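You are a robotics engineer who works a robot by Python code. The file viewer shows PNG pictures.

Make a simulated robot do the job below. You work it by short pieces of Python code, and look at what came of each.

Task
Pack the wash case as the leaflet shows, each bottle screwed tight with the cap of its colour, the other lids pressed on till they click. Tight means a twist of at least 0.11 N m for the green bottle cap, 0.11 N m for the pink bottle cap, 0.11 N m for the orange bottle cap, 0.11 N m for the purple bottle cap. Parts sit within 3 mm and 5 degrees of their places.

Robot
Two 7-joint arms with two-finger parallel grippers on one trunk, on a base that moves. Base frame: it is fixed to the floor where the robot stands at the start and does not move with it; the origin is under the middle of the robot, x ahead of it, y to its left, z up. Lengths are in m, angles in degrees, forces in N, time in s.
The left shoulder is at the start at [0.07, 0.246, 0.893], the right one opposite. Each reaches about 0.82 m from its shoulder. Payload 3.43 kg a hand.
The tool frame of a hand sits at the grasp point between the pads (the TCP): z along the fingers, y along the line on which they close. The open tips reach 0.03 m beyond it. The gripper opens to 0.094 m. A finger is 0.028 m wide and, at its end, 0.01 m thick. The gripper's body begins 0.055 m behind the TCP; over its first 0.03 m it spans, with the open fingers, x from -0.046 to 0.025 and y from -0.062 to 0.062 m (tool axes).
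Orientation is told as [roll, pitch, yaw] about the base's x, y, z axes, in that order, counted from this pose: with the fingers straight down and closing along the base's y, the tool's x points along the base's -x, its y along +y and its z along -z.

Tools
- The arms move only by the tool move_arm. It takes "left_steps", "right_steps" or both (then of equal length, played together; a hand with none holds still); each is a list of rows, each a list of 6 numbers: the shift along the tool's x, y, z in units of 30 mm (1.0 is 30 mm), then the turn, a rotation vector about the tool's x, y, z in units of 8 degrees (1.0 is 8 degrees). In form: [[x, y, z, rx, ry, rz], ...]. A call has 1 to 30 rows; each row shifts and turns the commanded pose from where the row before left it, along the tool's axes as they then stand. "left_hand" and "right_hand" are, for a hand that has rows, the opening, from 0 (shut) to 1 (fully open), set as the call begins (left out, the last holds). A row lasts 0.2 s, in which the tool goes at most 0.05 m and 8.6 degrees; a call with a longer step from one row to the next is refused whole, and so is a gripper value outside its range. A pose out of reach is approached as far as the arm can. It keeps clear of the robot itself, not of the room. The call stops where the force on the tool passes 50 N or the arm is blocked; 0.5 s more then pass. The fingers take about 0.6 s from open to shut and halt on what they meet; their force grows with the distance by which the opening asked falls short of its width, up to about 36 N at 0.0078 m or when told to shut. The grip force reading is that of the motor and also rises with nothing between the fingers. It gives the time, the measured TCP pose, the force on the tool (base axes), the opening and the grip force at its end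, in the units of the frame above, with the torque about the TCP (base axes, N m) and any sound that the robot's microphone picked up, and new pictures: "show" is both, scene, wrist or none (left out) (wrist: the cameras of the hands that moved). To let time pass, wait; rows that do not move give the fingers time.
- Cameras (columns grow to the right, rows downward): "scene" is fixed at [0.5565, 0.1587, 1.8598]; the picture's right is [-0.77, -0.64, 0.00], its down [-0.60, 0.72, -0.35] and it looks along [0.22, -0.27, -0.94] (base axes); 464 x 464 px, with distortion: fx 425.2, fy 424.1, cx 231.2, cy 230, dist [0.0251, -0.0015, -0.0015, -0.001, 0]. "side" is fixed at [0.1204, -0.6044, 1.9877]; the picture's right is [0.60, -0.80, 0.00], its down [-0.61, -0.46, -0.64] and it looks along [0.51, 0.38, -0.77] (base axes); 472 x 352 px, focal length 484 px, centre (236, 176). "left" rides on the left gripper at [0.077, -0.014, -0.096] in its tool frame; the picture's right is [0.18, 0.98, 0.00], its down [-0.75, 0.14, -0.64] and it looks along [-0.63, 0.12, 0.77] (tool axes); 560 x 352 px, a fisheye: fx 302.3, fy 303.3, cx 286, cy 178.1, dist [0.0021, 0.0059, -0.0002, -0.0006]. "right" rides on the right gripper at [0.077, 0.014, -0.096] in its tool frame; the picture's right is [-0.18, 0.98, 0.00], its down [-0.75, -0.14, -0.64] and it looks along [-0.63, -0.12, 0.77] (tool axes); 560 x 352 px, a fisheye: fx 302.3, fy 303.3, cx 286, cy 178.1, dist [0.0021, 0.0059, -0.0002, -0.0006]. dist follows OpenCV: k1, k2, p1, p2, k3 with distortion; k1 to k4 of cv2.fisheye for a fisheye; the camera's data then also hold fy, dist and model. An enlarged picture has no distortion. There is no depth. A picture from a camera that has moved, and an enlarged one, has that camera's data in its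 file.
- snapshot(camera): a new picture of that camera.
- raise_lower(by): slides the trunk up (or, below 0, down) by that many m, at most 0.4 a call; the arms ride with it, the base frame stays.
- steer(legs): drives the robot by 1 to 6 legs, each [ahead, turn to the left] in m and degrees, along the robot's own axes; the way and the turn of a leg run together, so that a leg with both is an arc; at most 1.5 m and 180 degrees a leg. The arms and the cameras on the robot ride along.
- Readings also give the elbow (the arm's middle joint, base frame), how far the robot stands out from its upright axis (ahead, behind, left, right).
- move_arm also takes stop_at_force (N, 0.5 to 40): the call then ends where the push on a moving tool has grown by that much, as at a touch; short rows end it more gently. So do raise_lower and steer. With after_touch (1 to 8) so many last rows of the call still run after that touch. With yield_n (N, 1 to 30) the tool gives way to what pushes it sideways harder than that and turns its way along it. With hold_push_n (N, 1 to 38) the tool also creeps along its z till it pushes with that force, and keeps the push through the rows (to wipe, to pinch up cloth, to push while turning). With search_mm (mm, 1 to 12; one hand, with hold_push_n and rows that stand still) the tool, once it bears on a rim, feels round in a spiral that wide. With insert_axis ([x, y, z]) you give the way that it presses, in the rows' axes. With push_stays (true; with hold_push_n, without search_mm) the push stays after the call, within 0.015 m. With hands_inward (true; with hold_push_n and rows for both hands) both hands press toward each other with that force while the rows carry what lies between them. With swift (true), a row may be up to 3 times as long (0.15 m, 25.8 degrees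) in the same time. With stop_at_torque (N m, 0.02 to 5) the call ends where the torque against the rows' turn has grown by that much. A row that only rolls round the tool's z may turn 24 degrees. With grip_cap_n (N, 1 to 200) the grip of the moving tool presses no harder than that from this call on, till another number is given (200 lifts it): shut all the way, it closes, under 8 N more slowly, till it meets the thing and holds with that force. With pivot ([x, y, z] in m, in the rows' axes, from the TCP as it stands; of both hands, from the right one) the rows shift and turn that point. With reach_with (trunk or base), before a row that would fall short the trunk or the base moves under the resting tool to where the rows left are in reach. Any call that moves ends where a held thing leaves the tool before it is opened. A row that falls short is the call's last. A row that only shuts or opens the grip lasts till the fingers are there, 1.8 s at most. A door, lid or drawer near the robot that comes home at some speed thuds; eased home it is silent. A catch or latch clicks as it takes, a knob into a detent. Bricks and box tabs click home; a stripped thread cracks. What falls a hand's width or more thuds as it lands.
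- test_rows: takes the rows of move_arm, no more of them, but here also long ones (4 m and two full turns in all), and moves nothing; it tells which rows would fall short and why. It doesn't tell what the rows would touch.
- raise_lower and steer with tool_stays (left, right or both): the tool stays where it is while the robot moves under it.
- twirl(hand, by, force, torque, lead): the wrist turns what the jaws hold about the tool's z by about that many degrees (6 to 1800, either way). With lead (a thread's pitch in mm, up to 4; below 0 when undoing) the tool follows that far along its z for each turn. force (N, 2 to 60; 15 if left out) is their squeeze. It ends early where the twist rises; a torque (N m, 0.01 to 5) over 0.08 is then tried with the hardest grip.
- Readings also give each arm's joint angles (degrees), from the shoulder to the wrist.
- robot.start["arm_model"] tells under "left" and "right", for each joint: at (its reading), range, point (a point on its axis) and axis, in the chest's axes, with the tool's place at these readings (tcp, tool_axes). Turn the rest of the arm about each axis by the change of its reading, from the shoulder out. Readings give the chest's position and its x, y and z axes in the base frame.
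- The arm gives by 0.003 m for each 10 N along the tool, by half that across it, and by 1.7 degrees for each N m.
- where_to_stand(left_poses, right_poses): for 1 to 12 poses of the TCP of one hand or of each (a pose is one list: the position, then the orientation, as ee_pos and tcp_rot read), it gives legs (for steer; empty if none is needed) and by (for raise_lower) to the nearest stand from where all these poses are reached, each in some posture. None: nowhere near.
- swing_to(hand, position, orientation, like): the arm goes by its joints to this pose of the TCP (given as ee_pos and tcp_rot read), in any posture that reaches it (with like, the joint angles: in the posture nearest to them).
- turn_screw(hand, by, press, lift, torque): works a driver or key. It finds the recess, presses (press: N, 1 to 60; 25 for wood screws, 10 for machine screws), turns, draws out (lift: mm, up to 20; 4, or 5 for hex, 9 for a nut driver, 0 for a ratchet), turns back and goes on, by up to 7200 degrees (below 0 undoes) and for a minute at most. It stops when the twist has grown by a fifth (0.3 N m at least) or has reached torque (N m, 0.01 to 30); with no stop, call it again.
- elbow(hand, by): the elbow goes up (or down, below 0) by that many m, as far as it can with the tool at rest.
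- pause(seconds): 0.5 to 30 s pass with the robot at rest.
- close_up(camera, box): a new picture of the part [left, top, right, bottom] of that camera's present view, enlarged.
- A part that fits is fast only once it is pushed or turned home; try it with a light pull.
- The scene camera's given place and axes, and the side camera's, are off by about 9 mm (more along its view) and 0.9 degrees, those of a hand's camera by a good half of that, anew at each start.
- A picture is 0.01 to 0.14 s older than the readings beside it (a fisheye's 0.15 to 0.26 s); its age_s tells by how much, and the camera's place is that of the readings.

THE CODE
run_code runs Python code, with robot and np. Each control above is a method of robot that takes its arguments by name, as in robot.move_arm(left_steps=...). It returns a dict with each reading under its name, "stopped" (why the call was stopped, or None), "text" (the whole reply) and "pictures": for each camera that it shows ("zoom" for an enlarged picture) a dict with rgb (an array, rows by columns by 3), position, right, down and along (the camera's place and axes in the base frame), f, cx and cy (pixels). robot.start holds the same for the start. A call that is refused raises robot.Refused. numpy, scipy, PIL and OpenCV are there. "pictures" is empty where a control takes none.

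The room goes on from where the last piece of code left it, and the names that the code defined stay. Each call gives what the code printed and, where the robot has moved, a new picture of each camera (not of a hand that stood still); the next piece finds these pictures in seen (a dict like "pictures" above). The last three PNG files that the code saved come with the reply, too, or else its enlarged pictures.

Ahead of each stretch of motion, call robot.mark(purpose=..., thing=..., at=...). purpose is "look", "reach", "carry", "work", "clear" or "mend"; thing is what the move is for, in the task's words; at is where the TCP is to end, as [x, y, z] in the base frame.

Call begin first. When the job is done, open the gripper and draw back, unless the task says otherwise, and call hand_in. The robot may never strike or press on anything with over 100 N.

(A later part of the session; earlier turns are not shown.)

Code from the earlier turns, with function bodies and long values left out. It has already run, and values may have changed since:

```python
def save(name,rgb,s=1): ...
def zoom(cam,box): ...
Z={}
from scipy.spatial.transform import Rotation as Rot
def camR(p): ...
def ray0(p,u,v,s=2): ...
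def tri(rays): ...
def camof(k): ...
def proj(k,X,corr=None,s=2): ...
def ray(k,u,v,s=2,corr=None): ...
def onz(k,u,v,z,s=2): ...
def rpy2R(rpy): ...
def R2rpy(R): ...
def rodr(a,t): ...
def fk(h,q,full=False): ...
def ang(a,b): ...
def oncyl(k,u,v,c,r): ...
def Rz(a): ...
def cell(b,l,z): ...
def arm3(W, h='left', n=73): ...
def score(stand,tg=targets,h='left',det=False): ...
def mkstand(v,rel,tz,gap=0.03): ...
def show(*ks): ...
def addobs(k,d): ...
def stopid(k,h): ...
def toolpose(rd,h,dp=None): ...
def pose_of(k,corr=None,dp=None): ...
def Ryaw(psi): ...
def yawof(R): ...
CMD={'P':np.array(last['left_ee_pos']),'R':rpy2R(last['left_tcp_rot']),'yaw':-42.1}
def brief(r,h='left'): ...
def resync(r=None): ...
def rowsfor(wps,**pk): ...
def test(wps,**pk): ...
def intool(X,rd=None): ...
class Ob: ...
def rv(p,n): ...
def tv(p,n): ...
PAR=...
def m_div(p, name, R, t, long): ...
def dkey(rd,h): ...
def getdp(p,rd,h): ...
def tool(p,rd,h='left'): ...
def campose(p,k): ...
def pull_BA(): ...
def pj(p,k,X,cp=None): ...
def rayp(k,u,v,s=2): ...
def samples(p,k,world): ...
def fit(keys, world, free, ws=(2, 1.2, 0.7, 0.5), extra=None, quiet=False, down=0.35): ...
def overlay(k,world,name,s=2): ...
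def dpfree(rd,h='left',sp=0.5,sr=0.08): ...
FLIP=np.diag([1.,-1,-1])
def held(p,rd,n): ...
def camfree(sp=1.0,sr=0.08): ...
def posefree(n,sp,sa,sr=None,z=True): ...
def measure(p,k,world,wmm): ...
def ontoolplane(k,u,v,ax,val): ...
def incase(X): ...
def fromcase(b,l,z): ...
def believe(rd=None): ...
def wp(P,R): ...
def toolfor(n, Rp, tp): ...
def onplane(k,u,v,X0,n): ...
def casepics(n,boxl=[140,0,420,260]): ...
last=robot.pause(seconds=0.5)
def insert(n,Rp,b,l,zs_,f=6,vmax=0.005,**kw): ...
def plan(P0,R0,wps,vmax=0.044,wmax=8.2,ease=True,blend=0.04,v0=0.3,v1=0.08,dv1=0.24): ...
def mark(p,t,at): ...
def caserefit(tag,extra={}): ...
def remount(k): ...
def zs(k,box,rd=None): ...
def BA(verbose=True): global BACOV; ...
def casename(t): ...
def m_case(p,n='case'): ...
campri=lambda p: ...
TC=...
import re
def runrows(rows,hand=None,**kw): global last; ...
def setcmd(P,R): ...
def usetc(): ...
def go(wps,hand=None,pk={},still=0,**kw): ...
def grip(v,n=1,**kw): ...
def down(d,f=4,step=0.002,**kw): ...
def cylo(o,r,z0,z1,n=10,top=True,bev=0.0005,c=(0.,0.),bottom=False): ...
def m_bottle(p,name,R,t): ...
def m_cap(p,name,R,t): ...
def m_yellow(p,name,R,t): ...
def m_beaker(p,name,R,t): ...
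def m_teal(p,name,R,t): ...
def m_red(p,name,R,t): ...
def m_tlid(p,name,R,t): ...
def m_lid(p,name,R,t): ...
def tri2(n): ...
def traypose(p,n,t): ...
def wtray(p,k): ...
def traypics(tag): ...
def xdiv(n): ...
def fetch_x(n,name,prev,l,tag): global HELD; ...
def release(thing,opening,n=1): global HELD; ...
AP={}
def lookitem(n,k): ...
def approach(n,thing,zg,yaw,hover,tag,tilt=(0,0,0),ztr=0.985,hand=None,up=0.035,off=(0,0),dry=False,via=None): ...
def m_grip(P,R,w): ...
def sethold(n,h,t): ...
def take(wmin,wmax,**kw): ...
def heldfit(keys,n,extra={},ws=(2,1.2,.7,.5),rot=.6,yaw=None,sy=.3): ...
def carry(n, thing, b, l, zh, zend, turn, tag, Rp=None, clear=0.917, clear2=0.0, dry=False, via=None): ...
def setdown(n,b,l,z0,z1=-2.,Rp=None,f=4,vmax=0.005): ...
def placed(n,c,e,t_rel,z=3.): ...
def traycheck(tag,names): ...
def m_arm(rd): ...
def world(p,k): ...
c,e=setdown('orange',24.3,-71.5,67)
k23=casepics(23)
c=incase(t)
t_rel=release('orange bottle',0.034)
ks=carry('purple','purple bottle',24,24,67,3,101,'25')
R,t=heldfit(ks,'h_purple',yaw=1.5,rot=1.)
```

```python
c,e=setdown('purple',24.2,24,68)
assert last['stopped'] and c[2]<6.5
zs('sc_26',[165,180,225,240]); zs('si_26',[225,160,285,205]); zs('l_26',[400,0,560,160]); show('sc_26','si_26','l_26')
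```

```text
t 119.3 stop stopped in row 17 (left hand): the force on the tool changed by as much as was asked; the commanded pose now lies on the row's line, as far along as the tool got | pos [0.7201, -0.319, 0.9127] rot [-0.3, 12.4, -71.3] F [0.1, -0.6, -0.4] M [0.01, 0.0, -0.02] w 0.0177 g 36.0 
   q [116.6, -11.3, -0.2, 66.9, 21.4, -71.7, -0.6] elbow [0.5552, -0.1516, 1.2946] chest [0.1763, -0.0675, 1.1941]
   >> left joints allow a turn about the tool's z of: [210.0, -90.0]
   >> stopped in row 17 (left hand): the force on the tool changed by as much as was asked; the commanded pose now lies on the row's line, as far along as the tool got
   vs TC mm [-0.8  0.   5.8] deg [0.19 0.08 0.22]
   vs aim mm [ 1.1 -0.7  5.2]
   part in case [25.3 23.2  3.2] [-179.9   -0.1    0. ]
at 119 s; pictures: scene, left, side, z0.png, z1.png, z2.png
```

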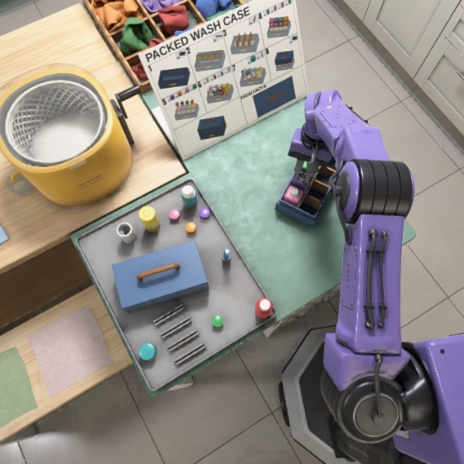

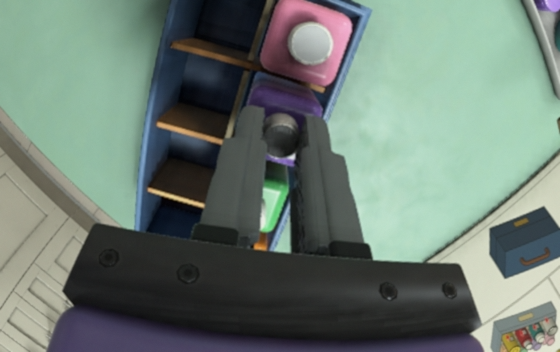

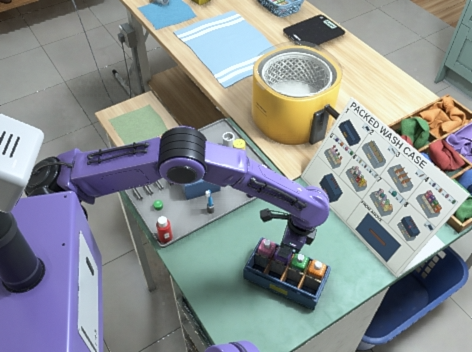

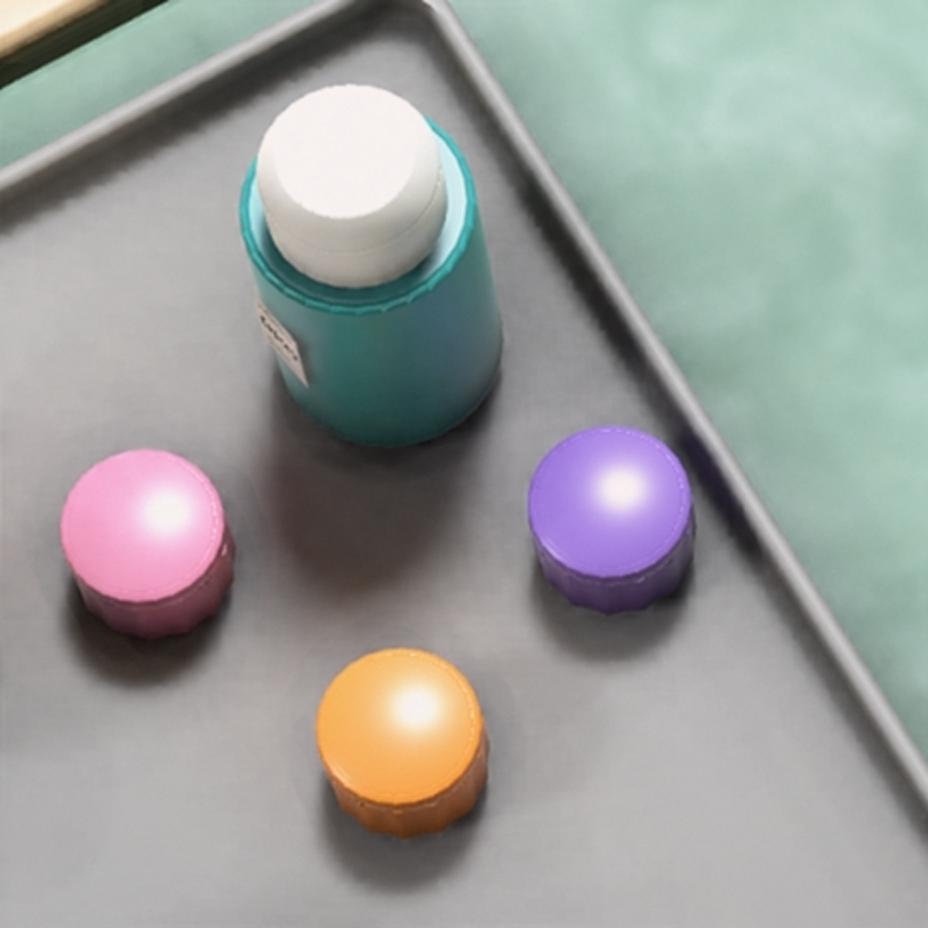

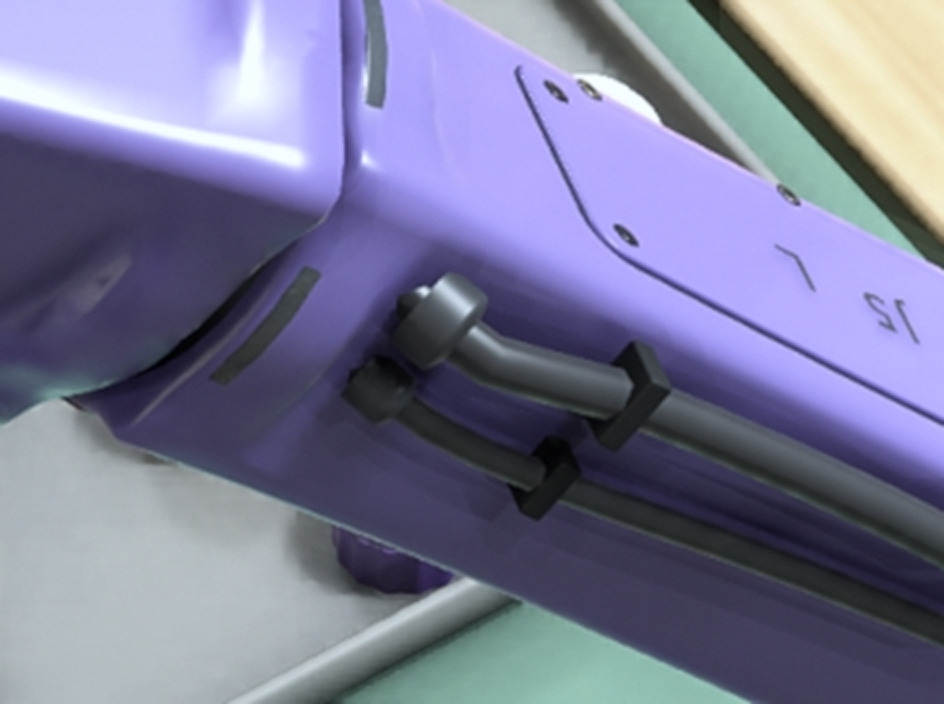

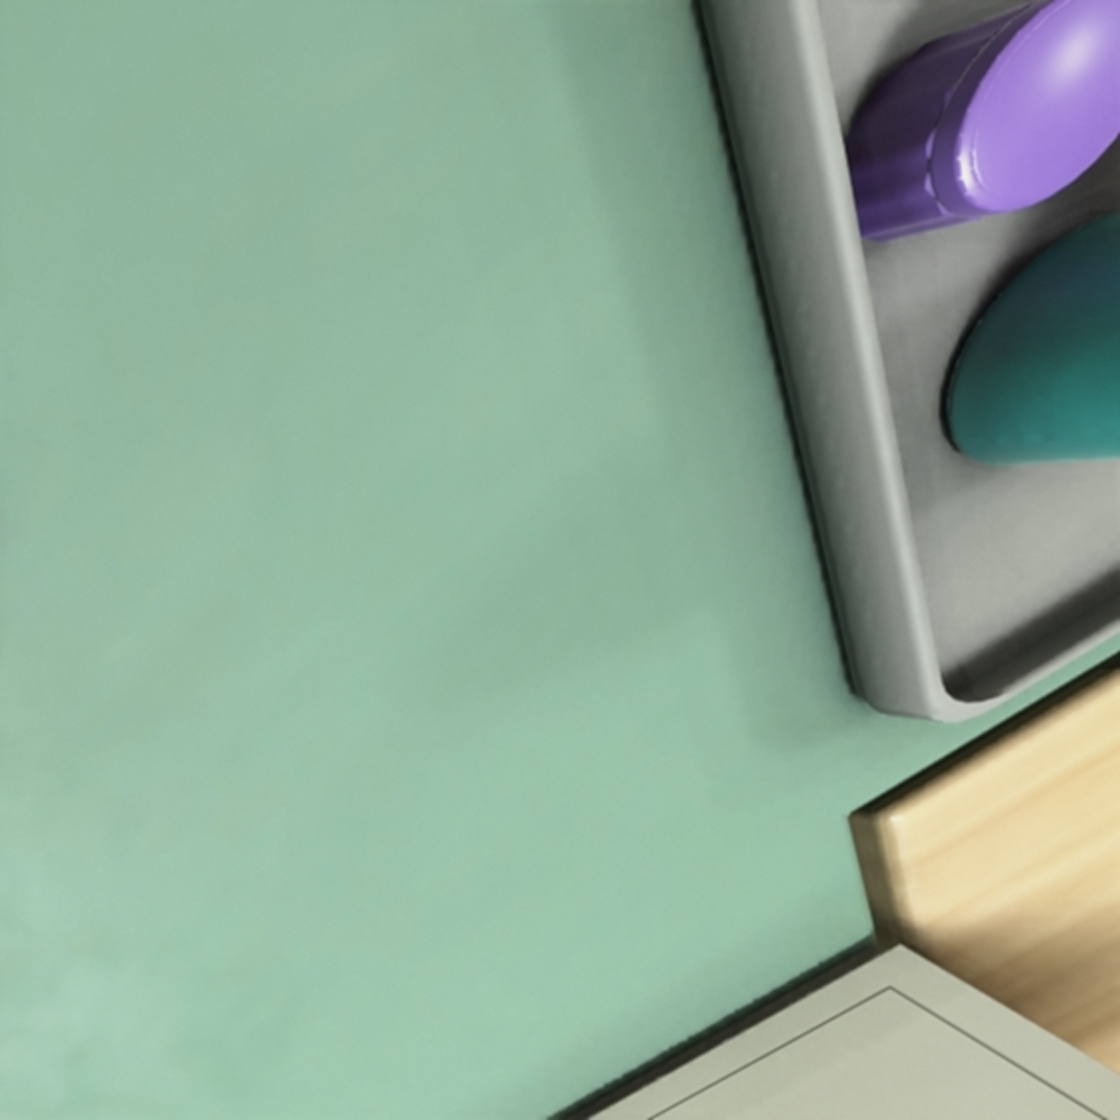

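```python
def plane(k,a,b):
    o,d1=rayp(k,*a);_,d2=rayp(k,*b); n=np.cross(d1,d2); return o,n/np.linalg.norm(n)
o2,n2=plane('l_26',(804,0),(923,620))
A=onplane('sc_26',560,192,o2,n2);B=onplane('sc_26',880,722,o2,n2); print(A,B)
t_=(B-A)/np.linalg.norm(B-A); nr=np.cross(t_,[0,0,1]); 
for n in('cap_purple','teal','cap_orange','cap_pink','cap_green','yellow','beaker','red','teal_lid','lid'):
    X=traypose(PAR,n,999)[1]; print(n,X,((X-A)@nr*1000).round(1))
print(np.degrees(np.arctan2(t_[1],t_[0])))
print([((onplane('sc_26',u,v,A,np.array([0,0,1.]))-A)@nr*1000).round(1) for u,v in[(648,358),(668,346)]])
```

```text
[ 0.9109 -0.1417  0.8154] [ 0.8067 -0.1022  0.8135]
cap_purple [ 0.8648 -0.1014  0.8053] 21.3
teal [ 0.9179 -0.1043  0.8053] 37.5
cap_orange [ 0.8659 -0.0487  0.8053] 71.0
cap_pink [ 0.923  -0.0484  0.8053] 91.5
cap_green [0.6604 0.0912 0.8053] 129.1
yellow [0.9498 0.0066 0.8053] 152.4
beaker [0.9757 0.0681 0.8053] 219.0
red [0.5932 0.0012 0.8053] 21.2
teal_lid [0.7416 0.2476 0.8053] 304.1
lid [0.8312 0.0962 0.8053] 194.2
159.28356542042442
[np.float64(1.9), np.float64(-2.1)]
at 119 s; pictures: none, as the robot has not moved
```

```python
def longrows(wps):
    rows=[];P,R=CMD['P'].copy(),CMD['R'].copy(); y=CMD['yaw']
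    for w in wps:
        n=max(1,int(np.ceil(abs(w[1]-y)/60))); Pa=P.copy(); ya=y
        for i in range(1,n+1):
            Pn=Pa+(np.array(w[0])-Pa)*i/n; Rn=Ryaw(ya+(w[1]-ya)*i/n)@Rot.from_rotvec(np.radians(w[2] if len(w)>2 else [0,0,0])).as_matrix()
            rows.append([float(x) for x in np.r_[R.T@(Pn-P)/0.03,np.degrees(Rot.from_matrix(R.T@Rn).as_rotvec())/8]]); P,R=Pn,Rn
        y=w[1]
    return rows
def testlong(wps):
    rows=longrows(wps); print(len(rows),robot.test_rows(left_steps=rows)['text'])
usetc(); Gc=np.array([.6604,.0912,.84])
for l in(72,-24,-72):
  for y1 in(100,70):
    N=fromcase(24,l,110)
    print(l,y1,end=': '); testlong([(CMD['P']+[0,0,.07],-71),(Gc+[0,0,.13],-20),(Gc,-20),(Gc+[0,0,.12],-20),(N+[0,0,.04],y1),(N,y1),(N,y1-330)])
```

```text
72 100: 13 every row is in reach
72 70: 13 every row is in reach
-24 100: 13 every row is in reach
-24 70: 13 every row is in reach
-72 100: 13 every row is in reach
-72 70: 13 every row is in reach
at 119 s; pictures: scene, side
```

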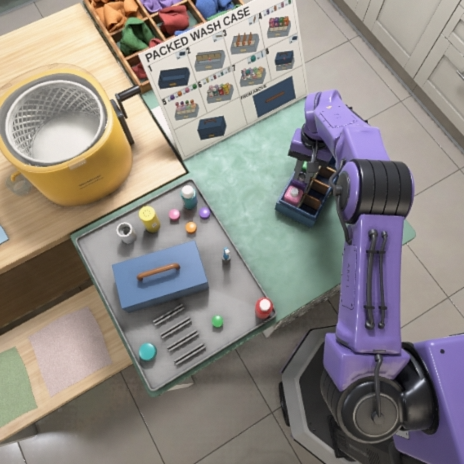

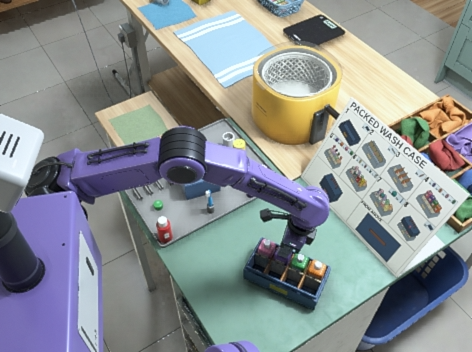

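```python
t_rel=release('purple bottle',0.034); placed('purple',c,e,t_rel)
approach('cap_green','green bottle cap',0.005,-20,0.024,'27',ztr=0.97,hand=0.044/0.094)
caserefit('27a',{**posefree('c_purple',1.5,2,z=False),**posefree('c_green',1,1,z=False)}); overlay('sc_27a',world,'z1.png')
```

```text
t 119.9 stop None | pos [0.72, -0.3191, 0.9128] rot [-0.2, 12.4, -71.3] F [-0.6, -0.2, -0.2] M [0.0, 0.01, -0.01] w 0.0338 g 0.0 
   q [116.5, -11.3, -0.2, 66.8, 21.4, -71.7, -0.6] elbow [0.5552, -0.1516, 1.2946] chest [0.1763, -0.0669, 1.1929]
   >> left joints allow a turn about the tool's z of: [210.0, -90.0]
   vs TC mm [-0.1 -0.1  0.1] deg [ 0.2  -0.02  0.17]
t 123.6 stop None | pos [0.6614, 0.0914, 0.8639] rot [0.0, 0.0, -20.1] F [-0.4, 0.2, -0.1] M [-0.01, -0.01, 0.02] w 0.0437 g 0.2 
   q [147.5, 29.4, -38.2, 133.6, 7.6, -4.3, -30.2] elbow [0.6096, 0.0835, 1.3843] chest [0.1765, -0.0668, 1.1925]
   >> left joints allow a turn about the tool's z of: [230.0, -260.0]
   vs TC mm [ 1.   0.2 -0.4] deg [ 0.   0.  -0.1]
   vs aim mm [ 1.   0.2 -0.4]
n {'l_27': 30} med|r| 0.25
t_cap_green.x=662.40(0.36)  t_cap_green.y=90.43(0.15)
   dp_left_123.60 [-0.    0.    0.02 -0.    0.   -0.  ] [0.01 0.01 0.47 0.01 0.01 0.01]
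   moved by [ 0.0458 -0.1478]
n {'sc_27a': 610, 'si_27a': 517, 'r_27a': 432} med|r| 0.56
case.x=696.83(0.04)  case.y=-341.14(0.05)  case.a=10.12(0.03)  c_purple.x=24.02(0.15)  c_purple.y=24.63(0.12)  c_purple.a=-181.29(0.67)  c_green.x=23.34(0.15)  c_green.y=-23.81(0.13)  c_green.a=-180.87(0.62)
   dp_right_123.60 [ 0.1   0.19 -0.18  0.04  0.03 -0.  ] [0.34 0.38 0.38 0.05 0.05 0.04]
at 124 s; pictures: scene, left, side, z0.png, z1.png
```

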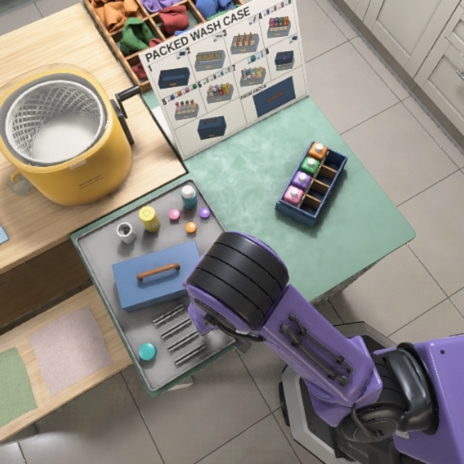

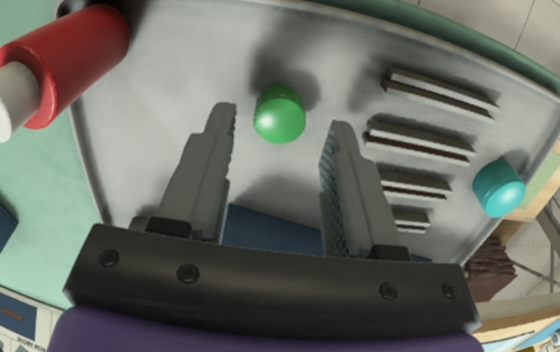

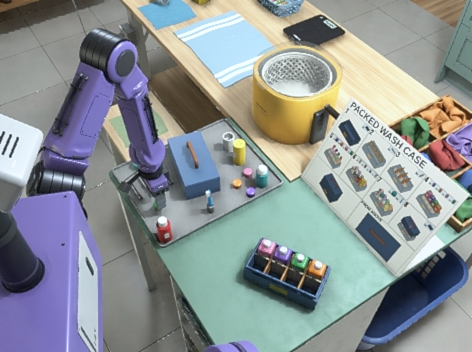

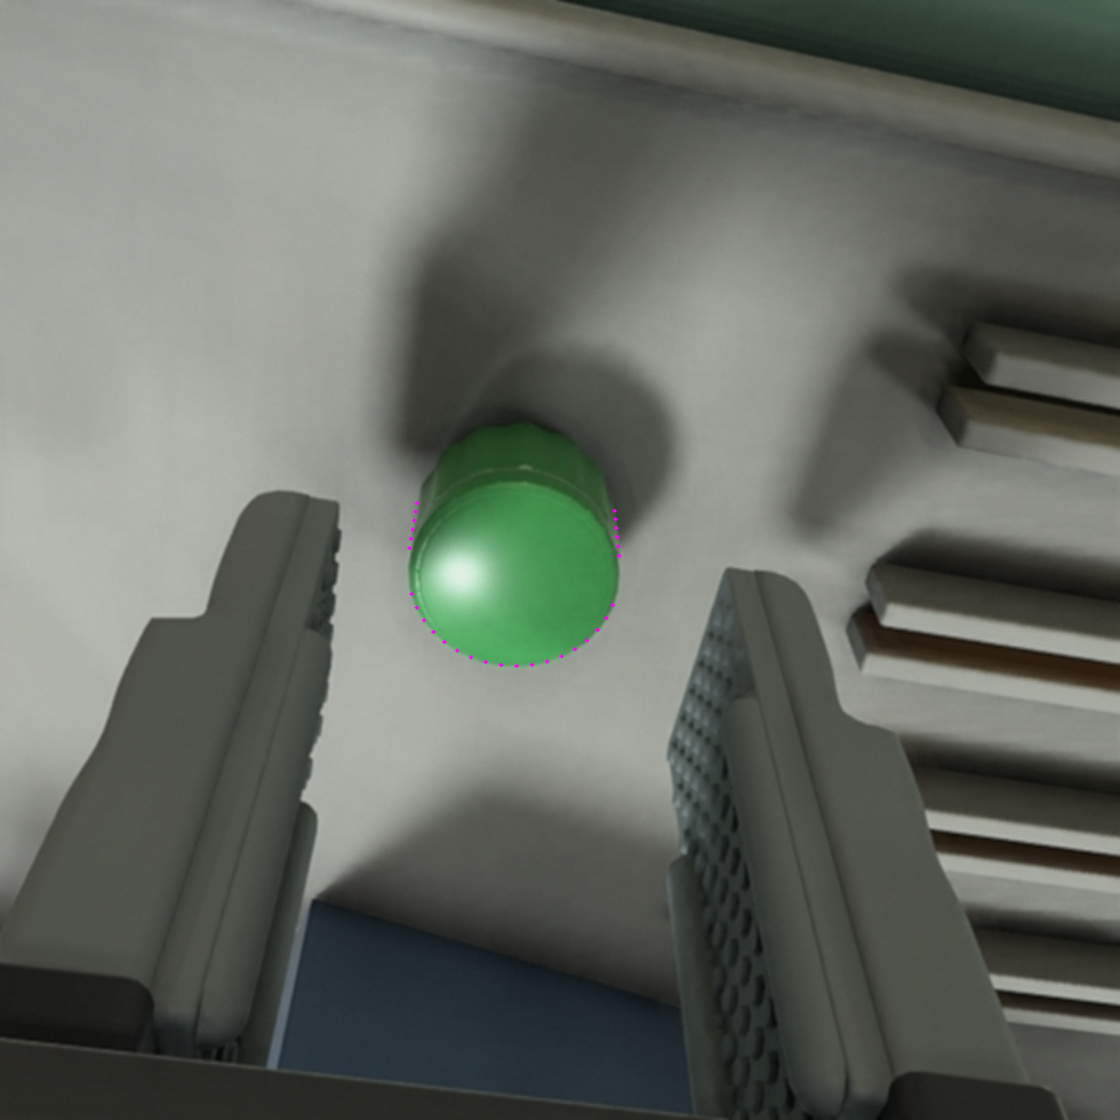

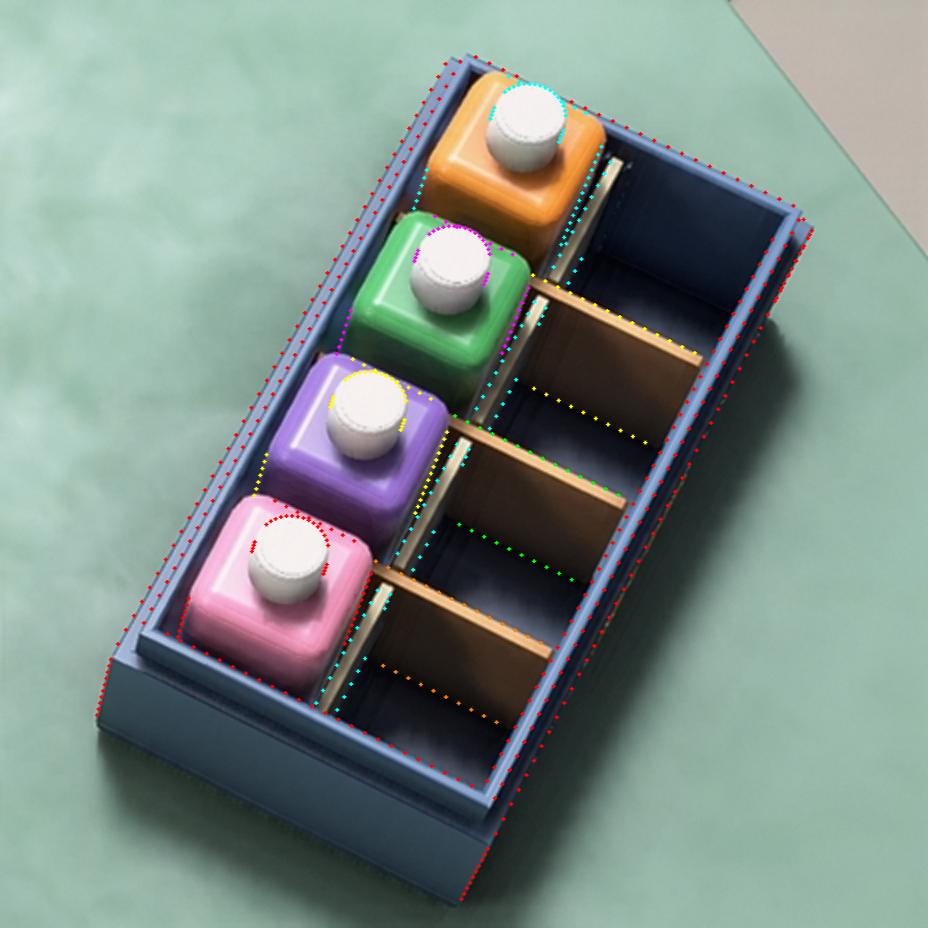

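```python
def Rp_for(n,ytool): 
    a=(Ryaw(ytool)@FLIP@rv(PAR,'h_'+n)); return Rz(np.degrees(np.arctan2(a[1,0],a[0,0])))
take(0.023,0.030)
b_,l_=PAR['c_green.x'],PAR['c_green.y']
carry('cap_green','green bottle cap',b_,l_,94,74,110,'28',Rp=Rp_for('cap_green',90),dry=True)
ks=carry('cap_green','green bottle cap',b_,l_,94,74,110,'28',Rp=Rp_for('cap_green',90))
R,t=heldfit(ks,'h_cap_green',yaw=.01,rot=1.,extra=posefree('c_green',.3,.5,z=False)); overlay(ks[0],world,'z0.png'); overlay(ks[2],world,'z1.png'); overlay(ks[1],world,'z2.png')
```

```text
t 124.7 stop None | pos [0.6602, 0.0915, 0.8407] rot [0.0, 0.0, -20.1] F [1.0, 0.8, -0.9] M [-0.03, 0.0, -0.02] w 0.0437 g 0.0 
   q [142.8, 32.9, -35.6, 131.4, 6.5, -0.7, -31.1] elbow [0.6268, 0.087, 1.363] chest [0.1765, -0.0668, 1.1925]
   >> left joints allow a turn about the tool's z of: [310.0, -360.0]
   vs TC mm [0.5 0.6 0.1] deg [ 0.    0.   -0.08]
   vs aim mm [-0.2  0.5  0.4]
t 125.3 stop None | pos [0.6601, 0.0914, 0.8406] rot [0.0, 0.0, -20.1] F [0.1, 0.5, 0.4] M [-0.01, -0.02, -0.01] w 0.0265 g 36.4 
   q [142.7, 32.9, -35.6, 131.4, 6.5, -0.7, -31.1] elbow [0.6268, 0.087, 1.363] chest [0.1763, -0.0668, 1.1925]
   >> left joints allow a turn about the tool's z of: [310.0, -360.0]
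   vs TC mm [ 0.2  0.3 -0. ] deg [ 0.    0.   -0.07]
in hand [ -0.4   0.3 -35.3] [   0.     0.  -159.8]
hover (array([ 0.724 , -0.3609,  0.9313]), np.float64(90.0), array([0., 0., 0.]))
21 rows: every row is in reach
hover (array([ 0.724 , -0.3609,  0.9313]), np.float64(90.0), array([0., 0., 0.]))
t 130.0 stop None | pos [0.7235, -0.362, 0.9317] rot [-0.4, 0.0, 90.0] F [-0.4, -0.3, 0.0] M [-0.03, -0.01, 0.0] w 0.0265 g 35.9 
   q [120.4, -16.6, -4.8, 69.7, 31.7, -59.6, 150.2] elbow [0.5276, -0.1644, 1.3097] chest [0.1762, -0.0671, 1.1927]
   >> left joints allow a turn about the tool's z of: [360.0, -20.0]
   vs TC mm [-0.5 -1.1  0.4] deg [-0.  -0.4 -0. ]
   vs aim mm [-0.5 -1.1  0.4]
n {'l_28': 312, 'si_28': 480, 'r_28': 411, 'sc_28': 412} med|r| 0.66
h_cap_green.x=-1.14(0.51)  h_cap_green.z=-35.05(0.58)  h_cap_green.y=-0.00(0.24)  h_cap_green.a=-159.75(0.01)  h_cap_green.rx=0.02(0.94)  h_cap_green.ry=-0.10(0.99)  c_green.x=23.27(0.14)  c_green.y=-23.83(0.14)  c_green.a=-180.90(0.39)
   dp_left_130.00 [ 0.14  0.22  0.49 -0.    0.01  0.06] [0.15 0.14 0.2  0.08 0.09 0.05]
   dp_right_130.00 [ 0.22  0.22 -0.26  0.04  0.04 -0.  ] [0.35 0.38 0.39 0.05 0.05 0.04]
held in case [ 23.2  -23.96  95.06] rot [100.18  -0.38  -0.18]
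at 130 s; pictures: scene, left, side, z0.png, z1.png, z2.png
```

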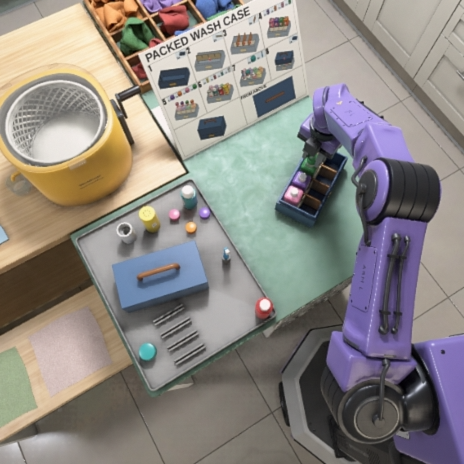

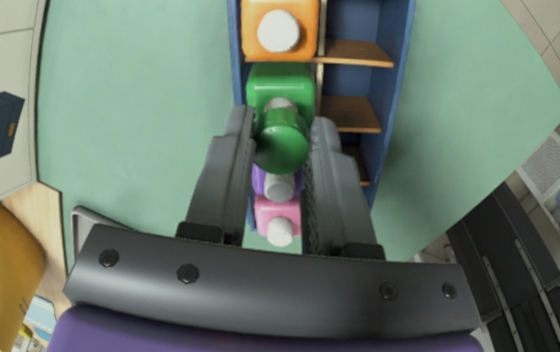

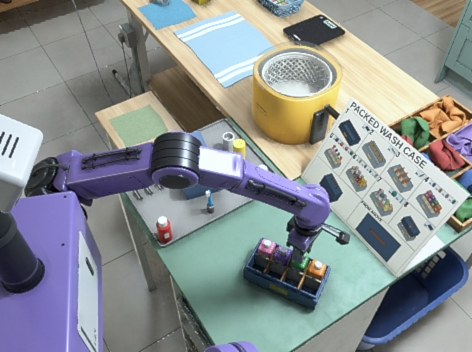

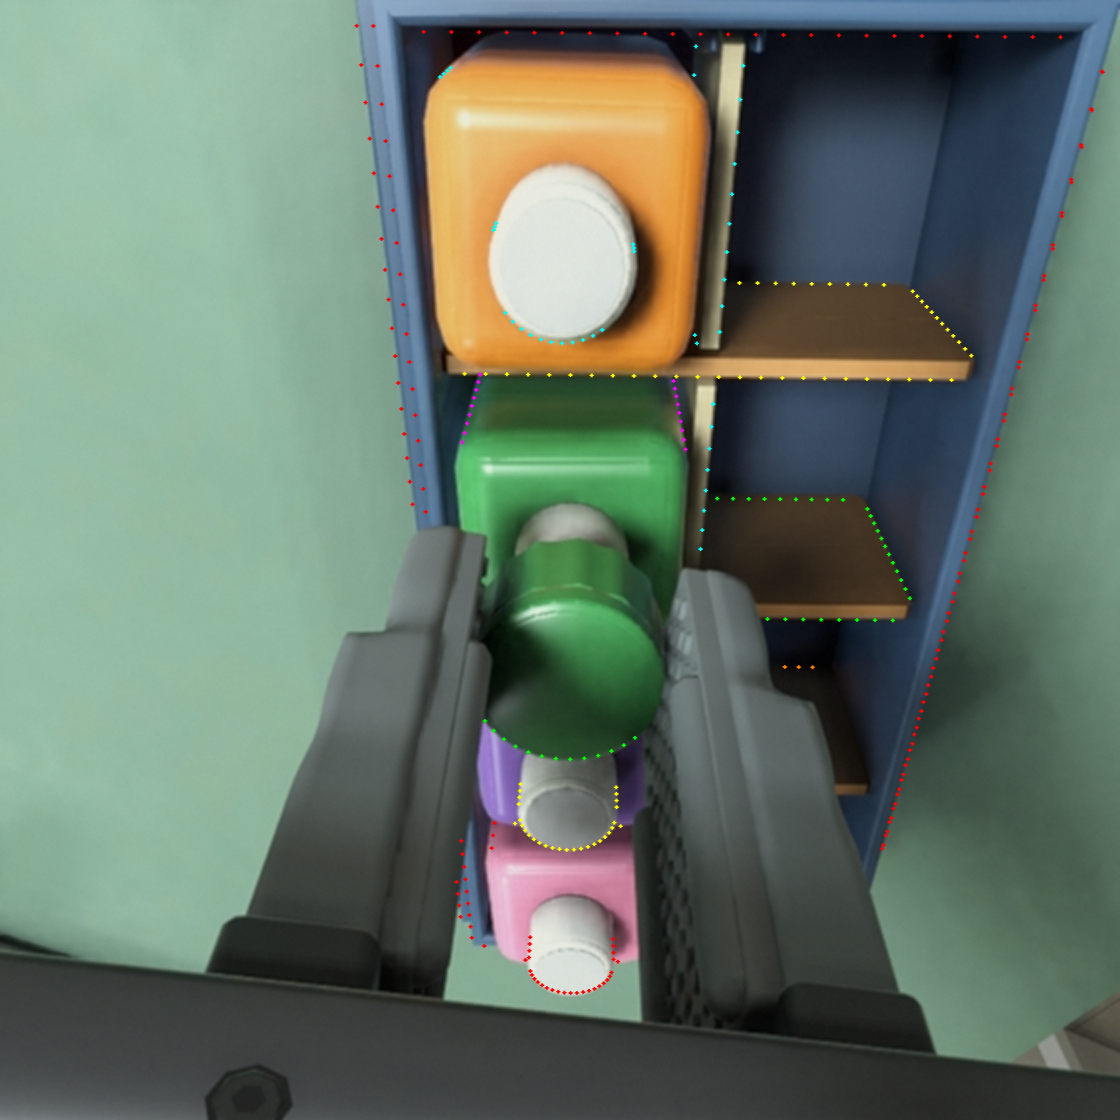

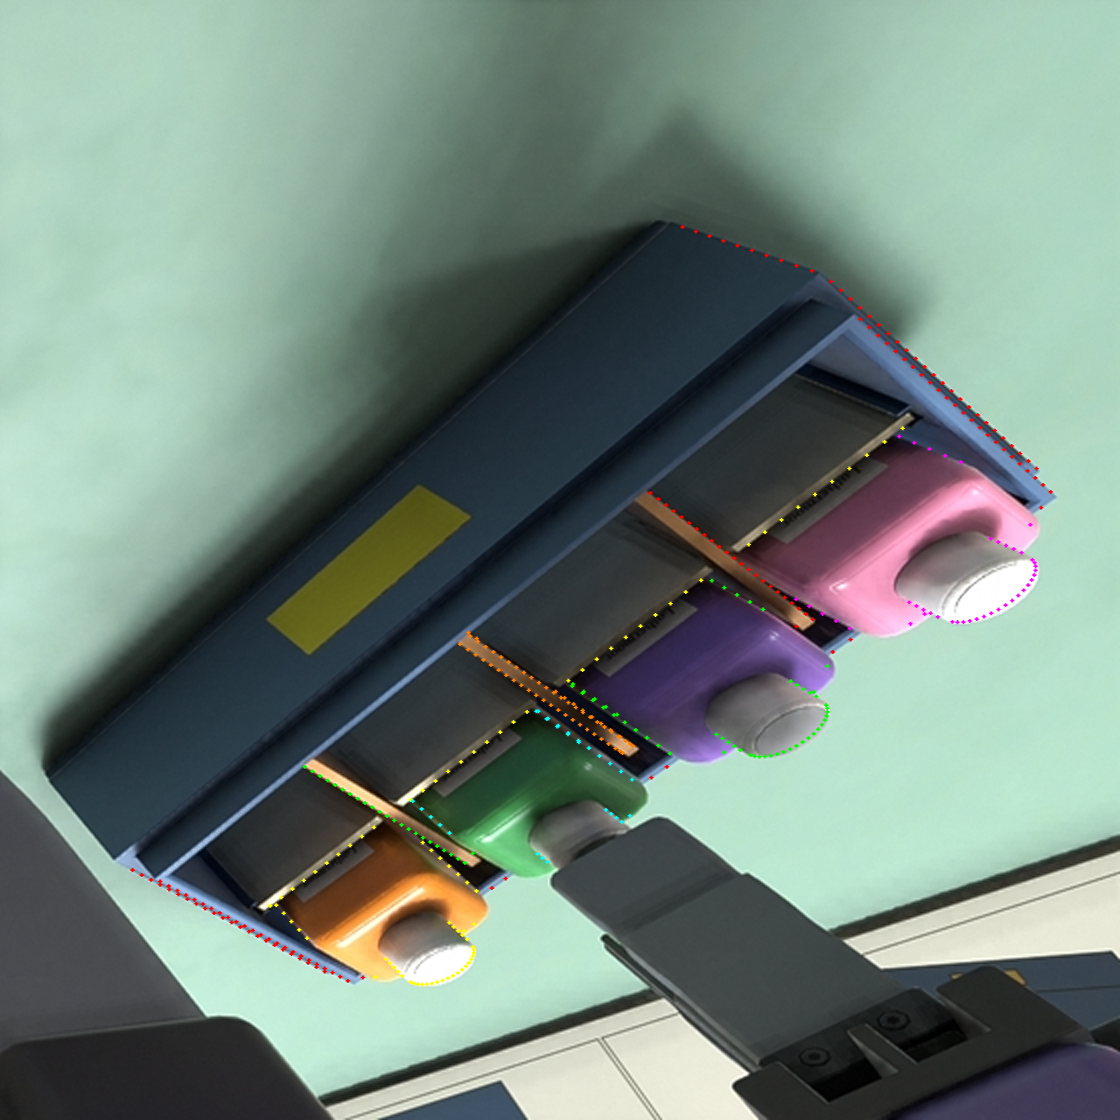

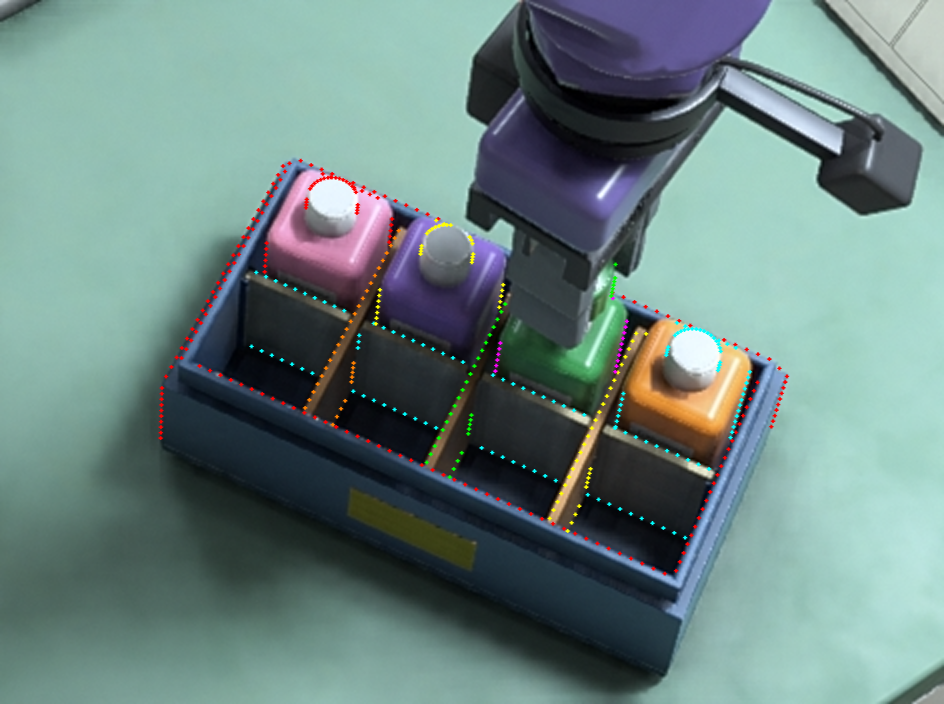

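```python
r=down(0.024,3,step=0.003)
def capstate(tag,n,b,fitb=True):
    ks=casepics(tag); rd=last
    fit(ks,world,{**dpfree(rd,'left',.8,.12),**dpfree(rd,'right'),**posefree('case',.3,.2,z=False),**(posefree('c_'+b,1.5,3,z=False) if fitb else {})},ws=(2,1.2,.7,.5))
    R,t=held(PAR,rd,'h_'+n); print('cap foot in case',incase(t).round(2),'tilt',np.degrees(R[:2,2]).round(2)); return ks
ks=capstate('29','cap_green','green'); overlay(ks[0],world,'z0.png'); zs('r_29z',[480,135,540,195]); show_=save('z1.png',Z['r_29z']['rgb'],2)
```

```text
t 131.7 stop stopped in row 6 (left hand): the force on the tool changed by as much as was asked; the commanded pose now lies on the row's line, as far along as the tool got | pos [0.7239, -0.3614, 0.9181] rot [-0.2, -0.1, 90.0] F [-0.5, -0.1, 0.7] M [0.04, 0.06, -0.01] w 0.0265 g 35.8 
   q [118.6, -16.7, -5.0, 68.9, 31.5, -58.6, 149.9] elbow [0.5297, -0.1656, 1.3021] chest [0.1764, -0.067, 1.1926]
   >> left joints allow a turn about the tool's z of: [360.0, -20.0]
   >> stopped in row 6 (left hand): the force on the tool changed by as much as was asked; the commanded pose now lies on the row's line, as far along as the tool got
   vs TC mm [ 0.1 -0.1  4.6] deg [ 0.1  -0.14 -0.  ]
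n {'l_29': 251, 'si_29': 469, 'r_29': 397, 'sc_29': 390} med|r| 0.66
case.x=696.82(0.05)  case.y=-341.11(0.06)  case.a=10.13(0.04)  c_green.x=23.11(0.15)  c_green.y=-23.12(0.15)  c_green.a=-178.96(0.54)
   dp_left_131.70 [-0.64 -0.54 -0.13 -0.03  0.01  0.03] [0.13 0.13 0.19 0.08 0.1  0.07]
   dp_right_131.70 [-0.17  0.23 -0.1   0.06  0.05  0.02] [0.34 0.38 0.39 0.05 0.05 0.05]
cap foot in case [ 22.68 -24.01  80.84] tilt [-0.21  0.03]
at 132 s; pictures: scene, left, side, z0.png, z1.png
```

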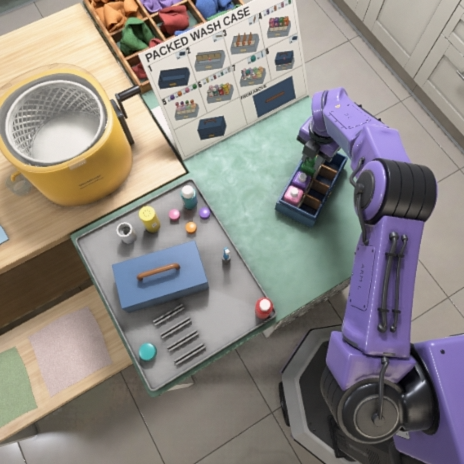

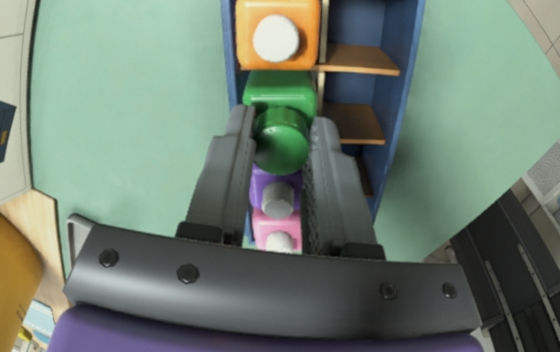

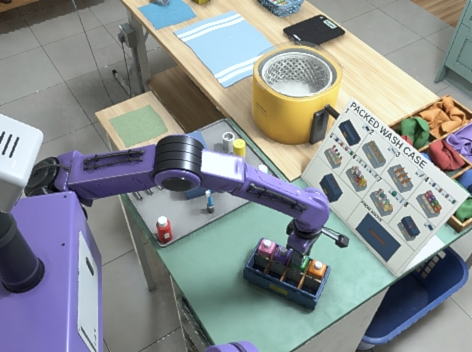

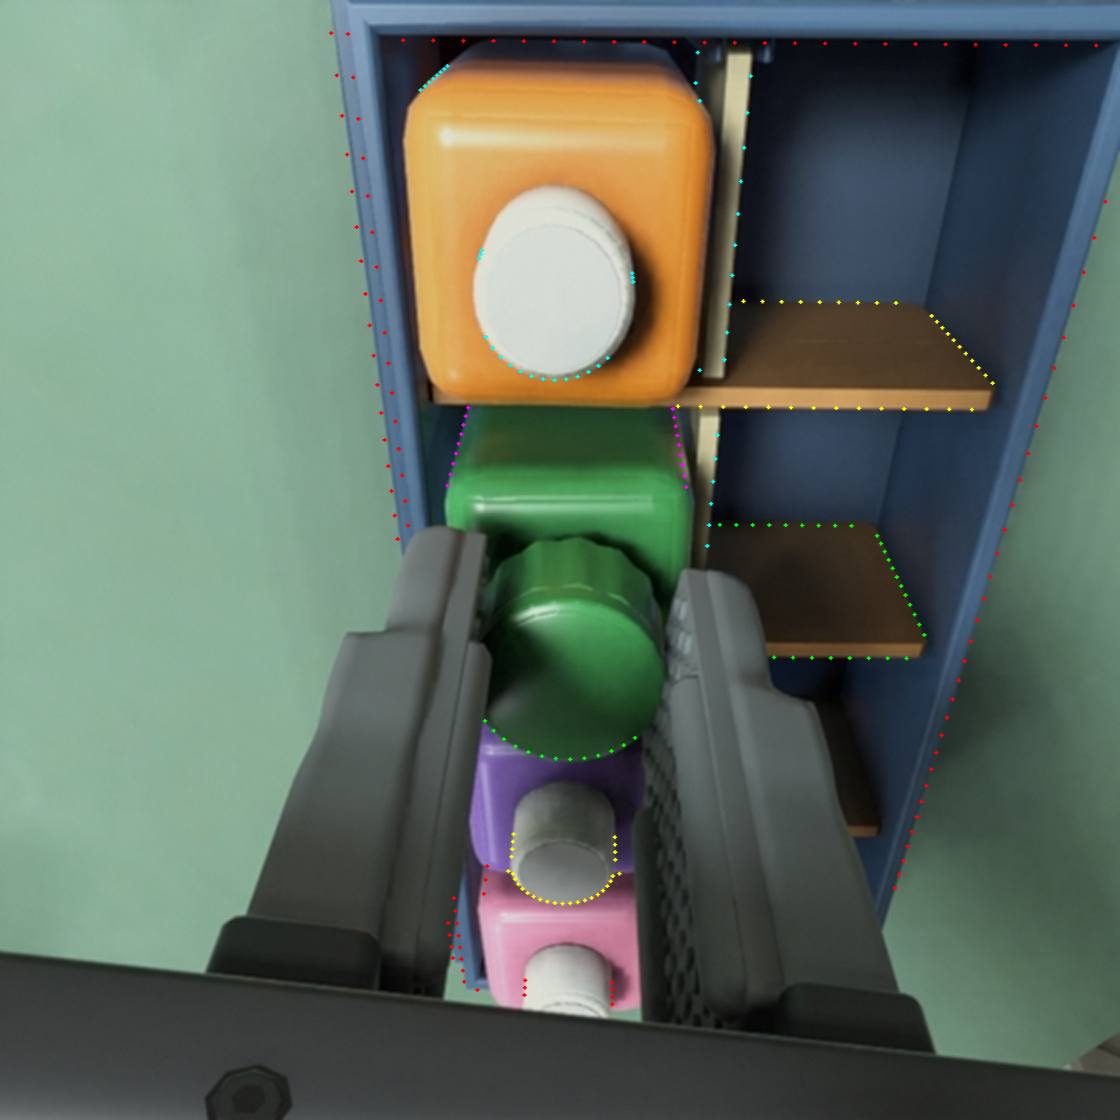

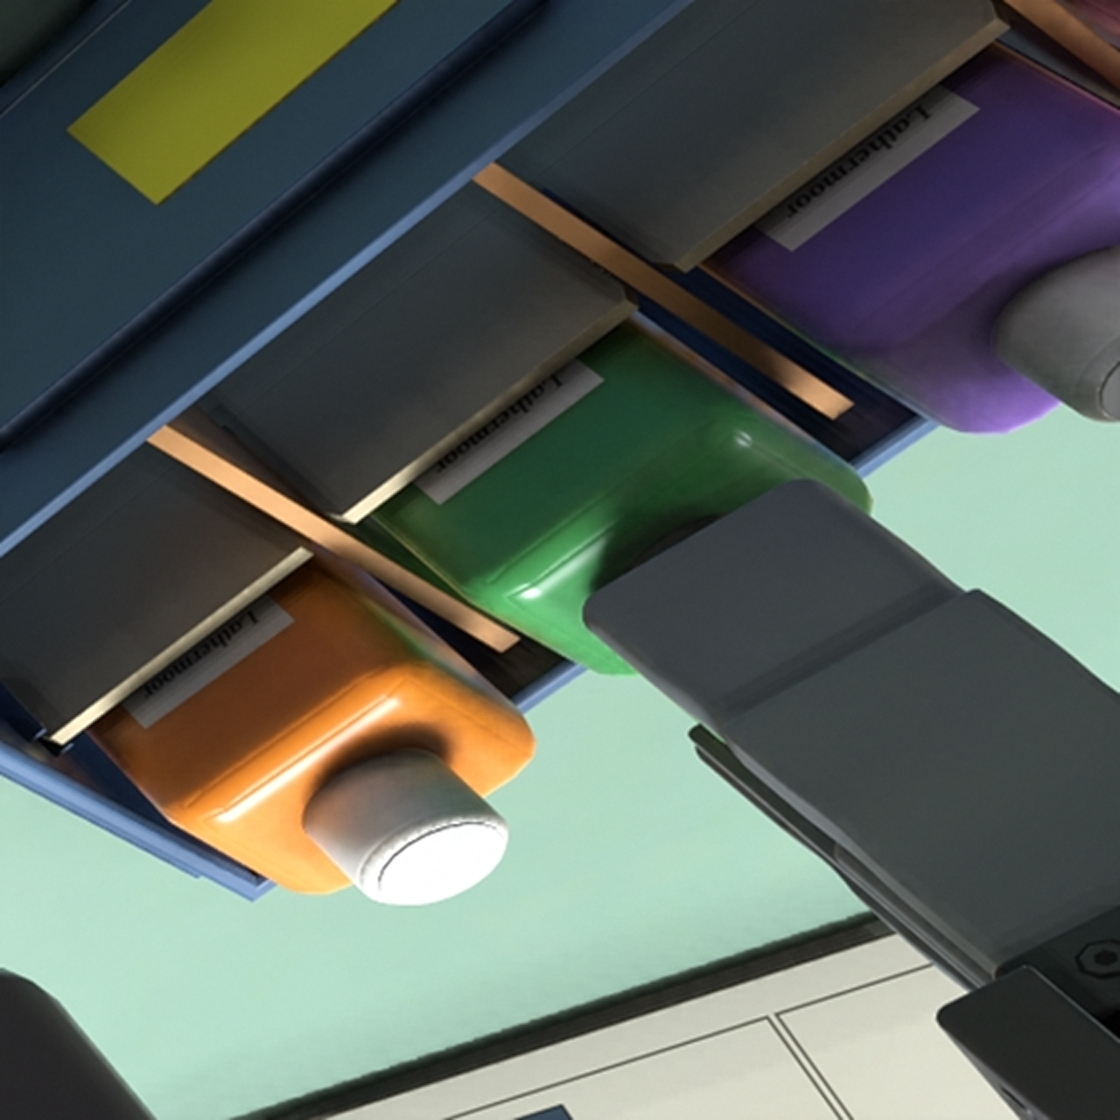

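```python
def turn(degs,px=0.,**kw):
    rows=[[0,0,0,0,0,d/8] for d in degs]; y0=yawof(rpy2R(last['left_tcp_rot'])); yc=CMD['yaw']
    if px: kw['pivot']=[float(px),0.,0.]
    r=runrows(rows,**kw); y1=yawof(rpy2R(r['left_tcp_rot'])); n=len(rows)
    if r['stopped']:
        m=re.search(r'row (\d+)',r['stopped']); n=int(m.group(1)) if m else n
    exp=-sum(degs[:n]); d=y1-y0; d+=360*round((exp-d)/360); CMD['yaw']=yc+d; TC['P']=np.array(r['left_ee_pos']); usetc(); print('   turned',round(-d,1),'yaw now',round(CMD['yaw'],1)); return r
mark('work','green bottle cap',CMD['P']-[0,0,0.004])
try:
    r=turn([8,14]+[18]*10+[8]*14,px=-0.0012,hold_push_n=5,stop_at_torque=0.14)
except robot.Refused as ex: print('refused',ex)
ks=capstate('30','cap_green','green',False); show(ks[0],ks[2],ks[1])
```

```text
t 137.5 stop None | pos [0.7241, -0.362, 0.9159] rot [0.0, 0.1, 136.1] F [-0.1, 1.2, 4.3] M [0.03, -0.01, 0.01] w 0.0265 g 35.7 
   q [104.4, 18.4, 48.7, 68.5, -40.3, -74.3, -123.1] elbow [0.6457, -0.0656, 1.2434] chest [0.1759, -0.0665, 1.1927]
   >> left joints allow a turn about the tool's z of: [60.0, -340.0]
   vs TC mm [ 0.2 -0.6 -2.2] deg [-0.08  0.01  0.1 ]
   turned 313.9 yaw now -224.0
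n {'l_30': 252, 'si_30': 466, 'r_30': 407, 'sc_30': 36} med|r| 1.15
case.x=696.97(0.09)  case.y=-341.06(0.08)  case.a=10.01(0.06)
   dp_left_137.50 [-0.86  0.24 -0.79  0.    0.01  0.12] [0.19 0.17 0.21 0.1  0.11 0.09]
   dp_right_137.50 [-0.21  0.25  0.02  0.05  0.02  0.04] [0.36 0.39 0.39 0.06 0.05 0.05]
cap foot in case [ 21.63 -24.08  77.98] tilt [-0.15  0.12]
at 138 s; pictures: scene, left, side, z0.png, z1.png, z2.png
```

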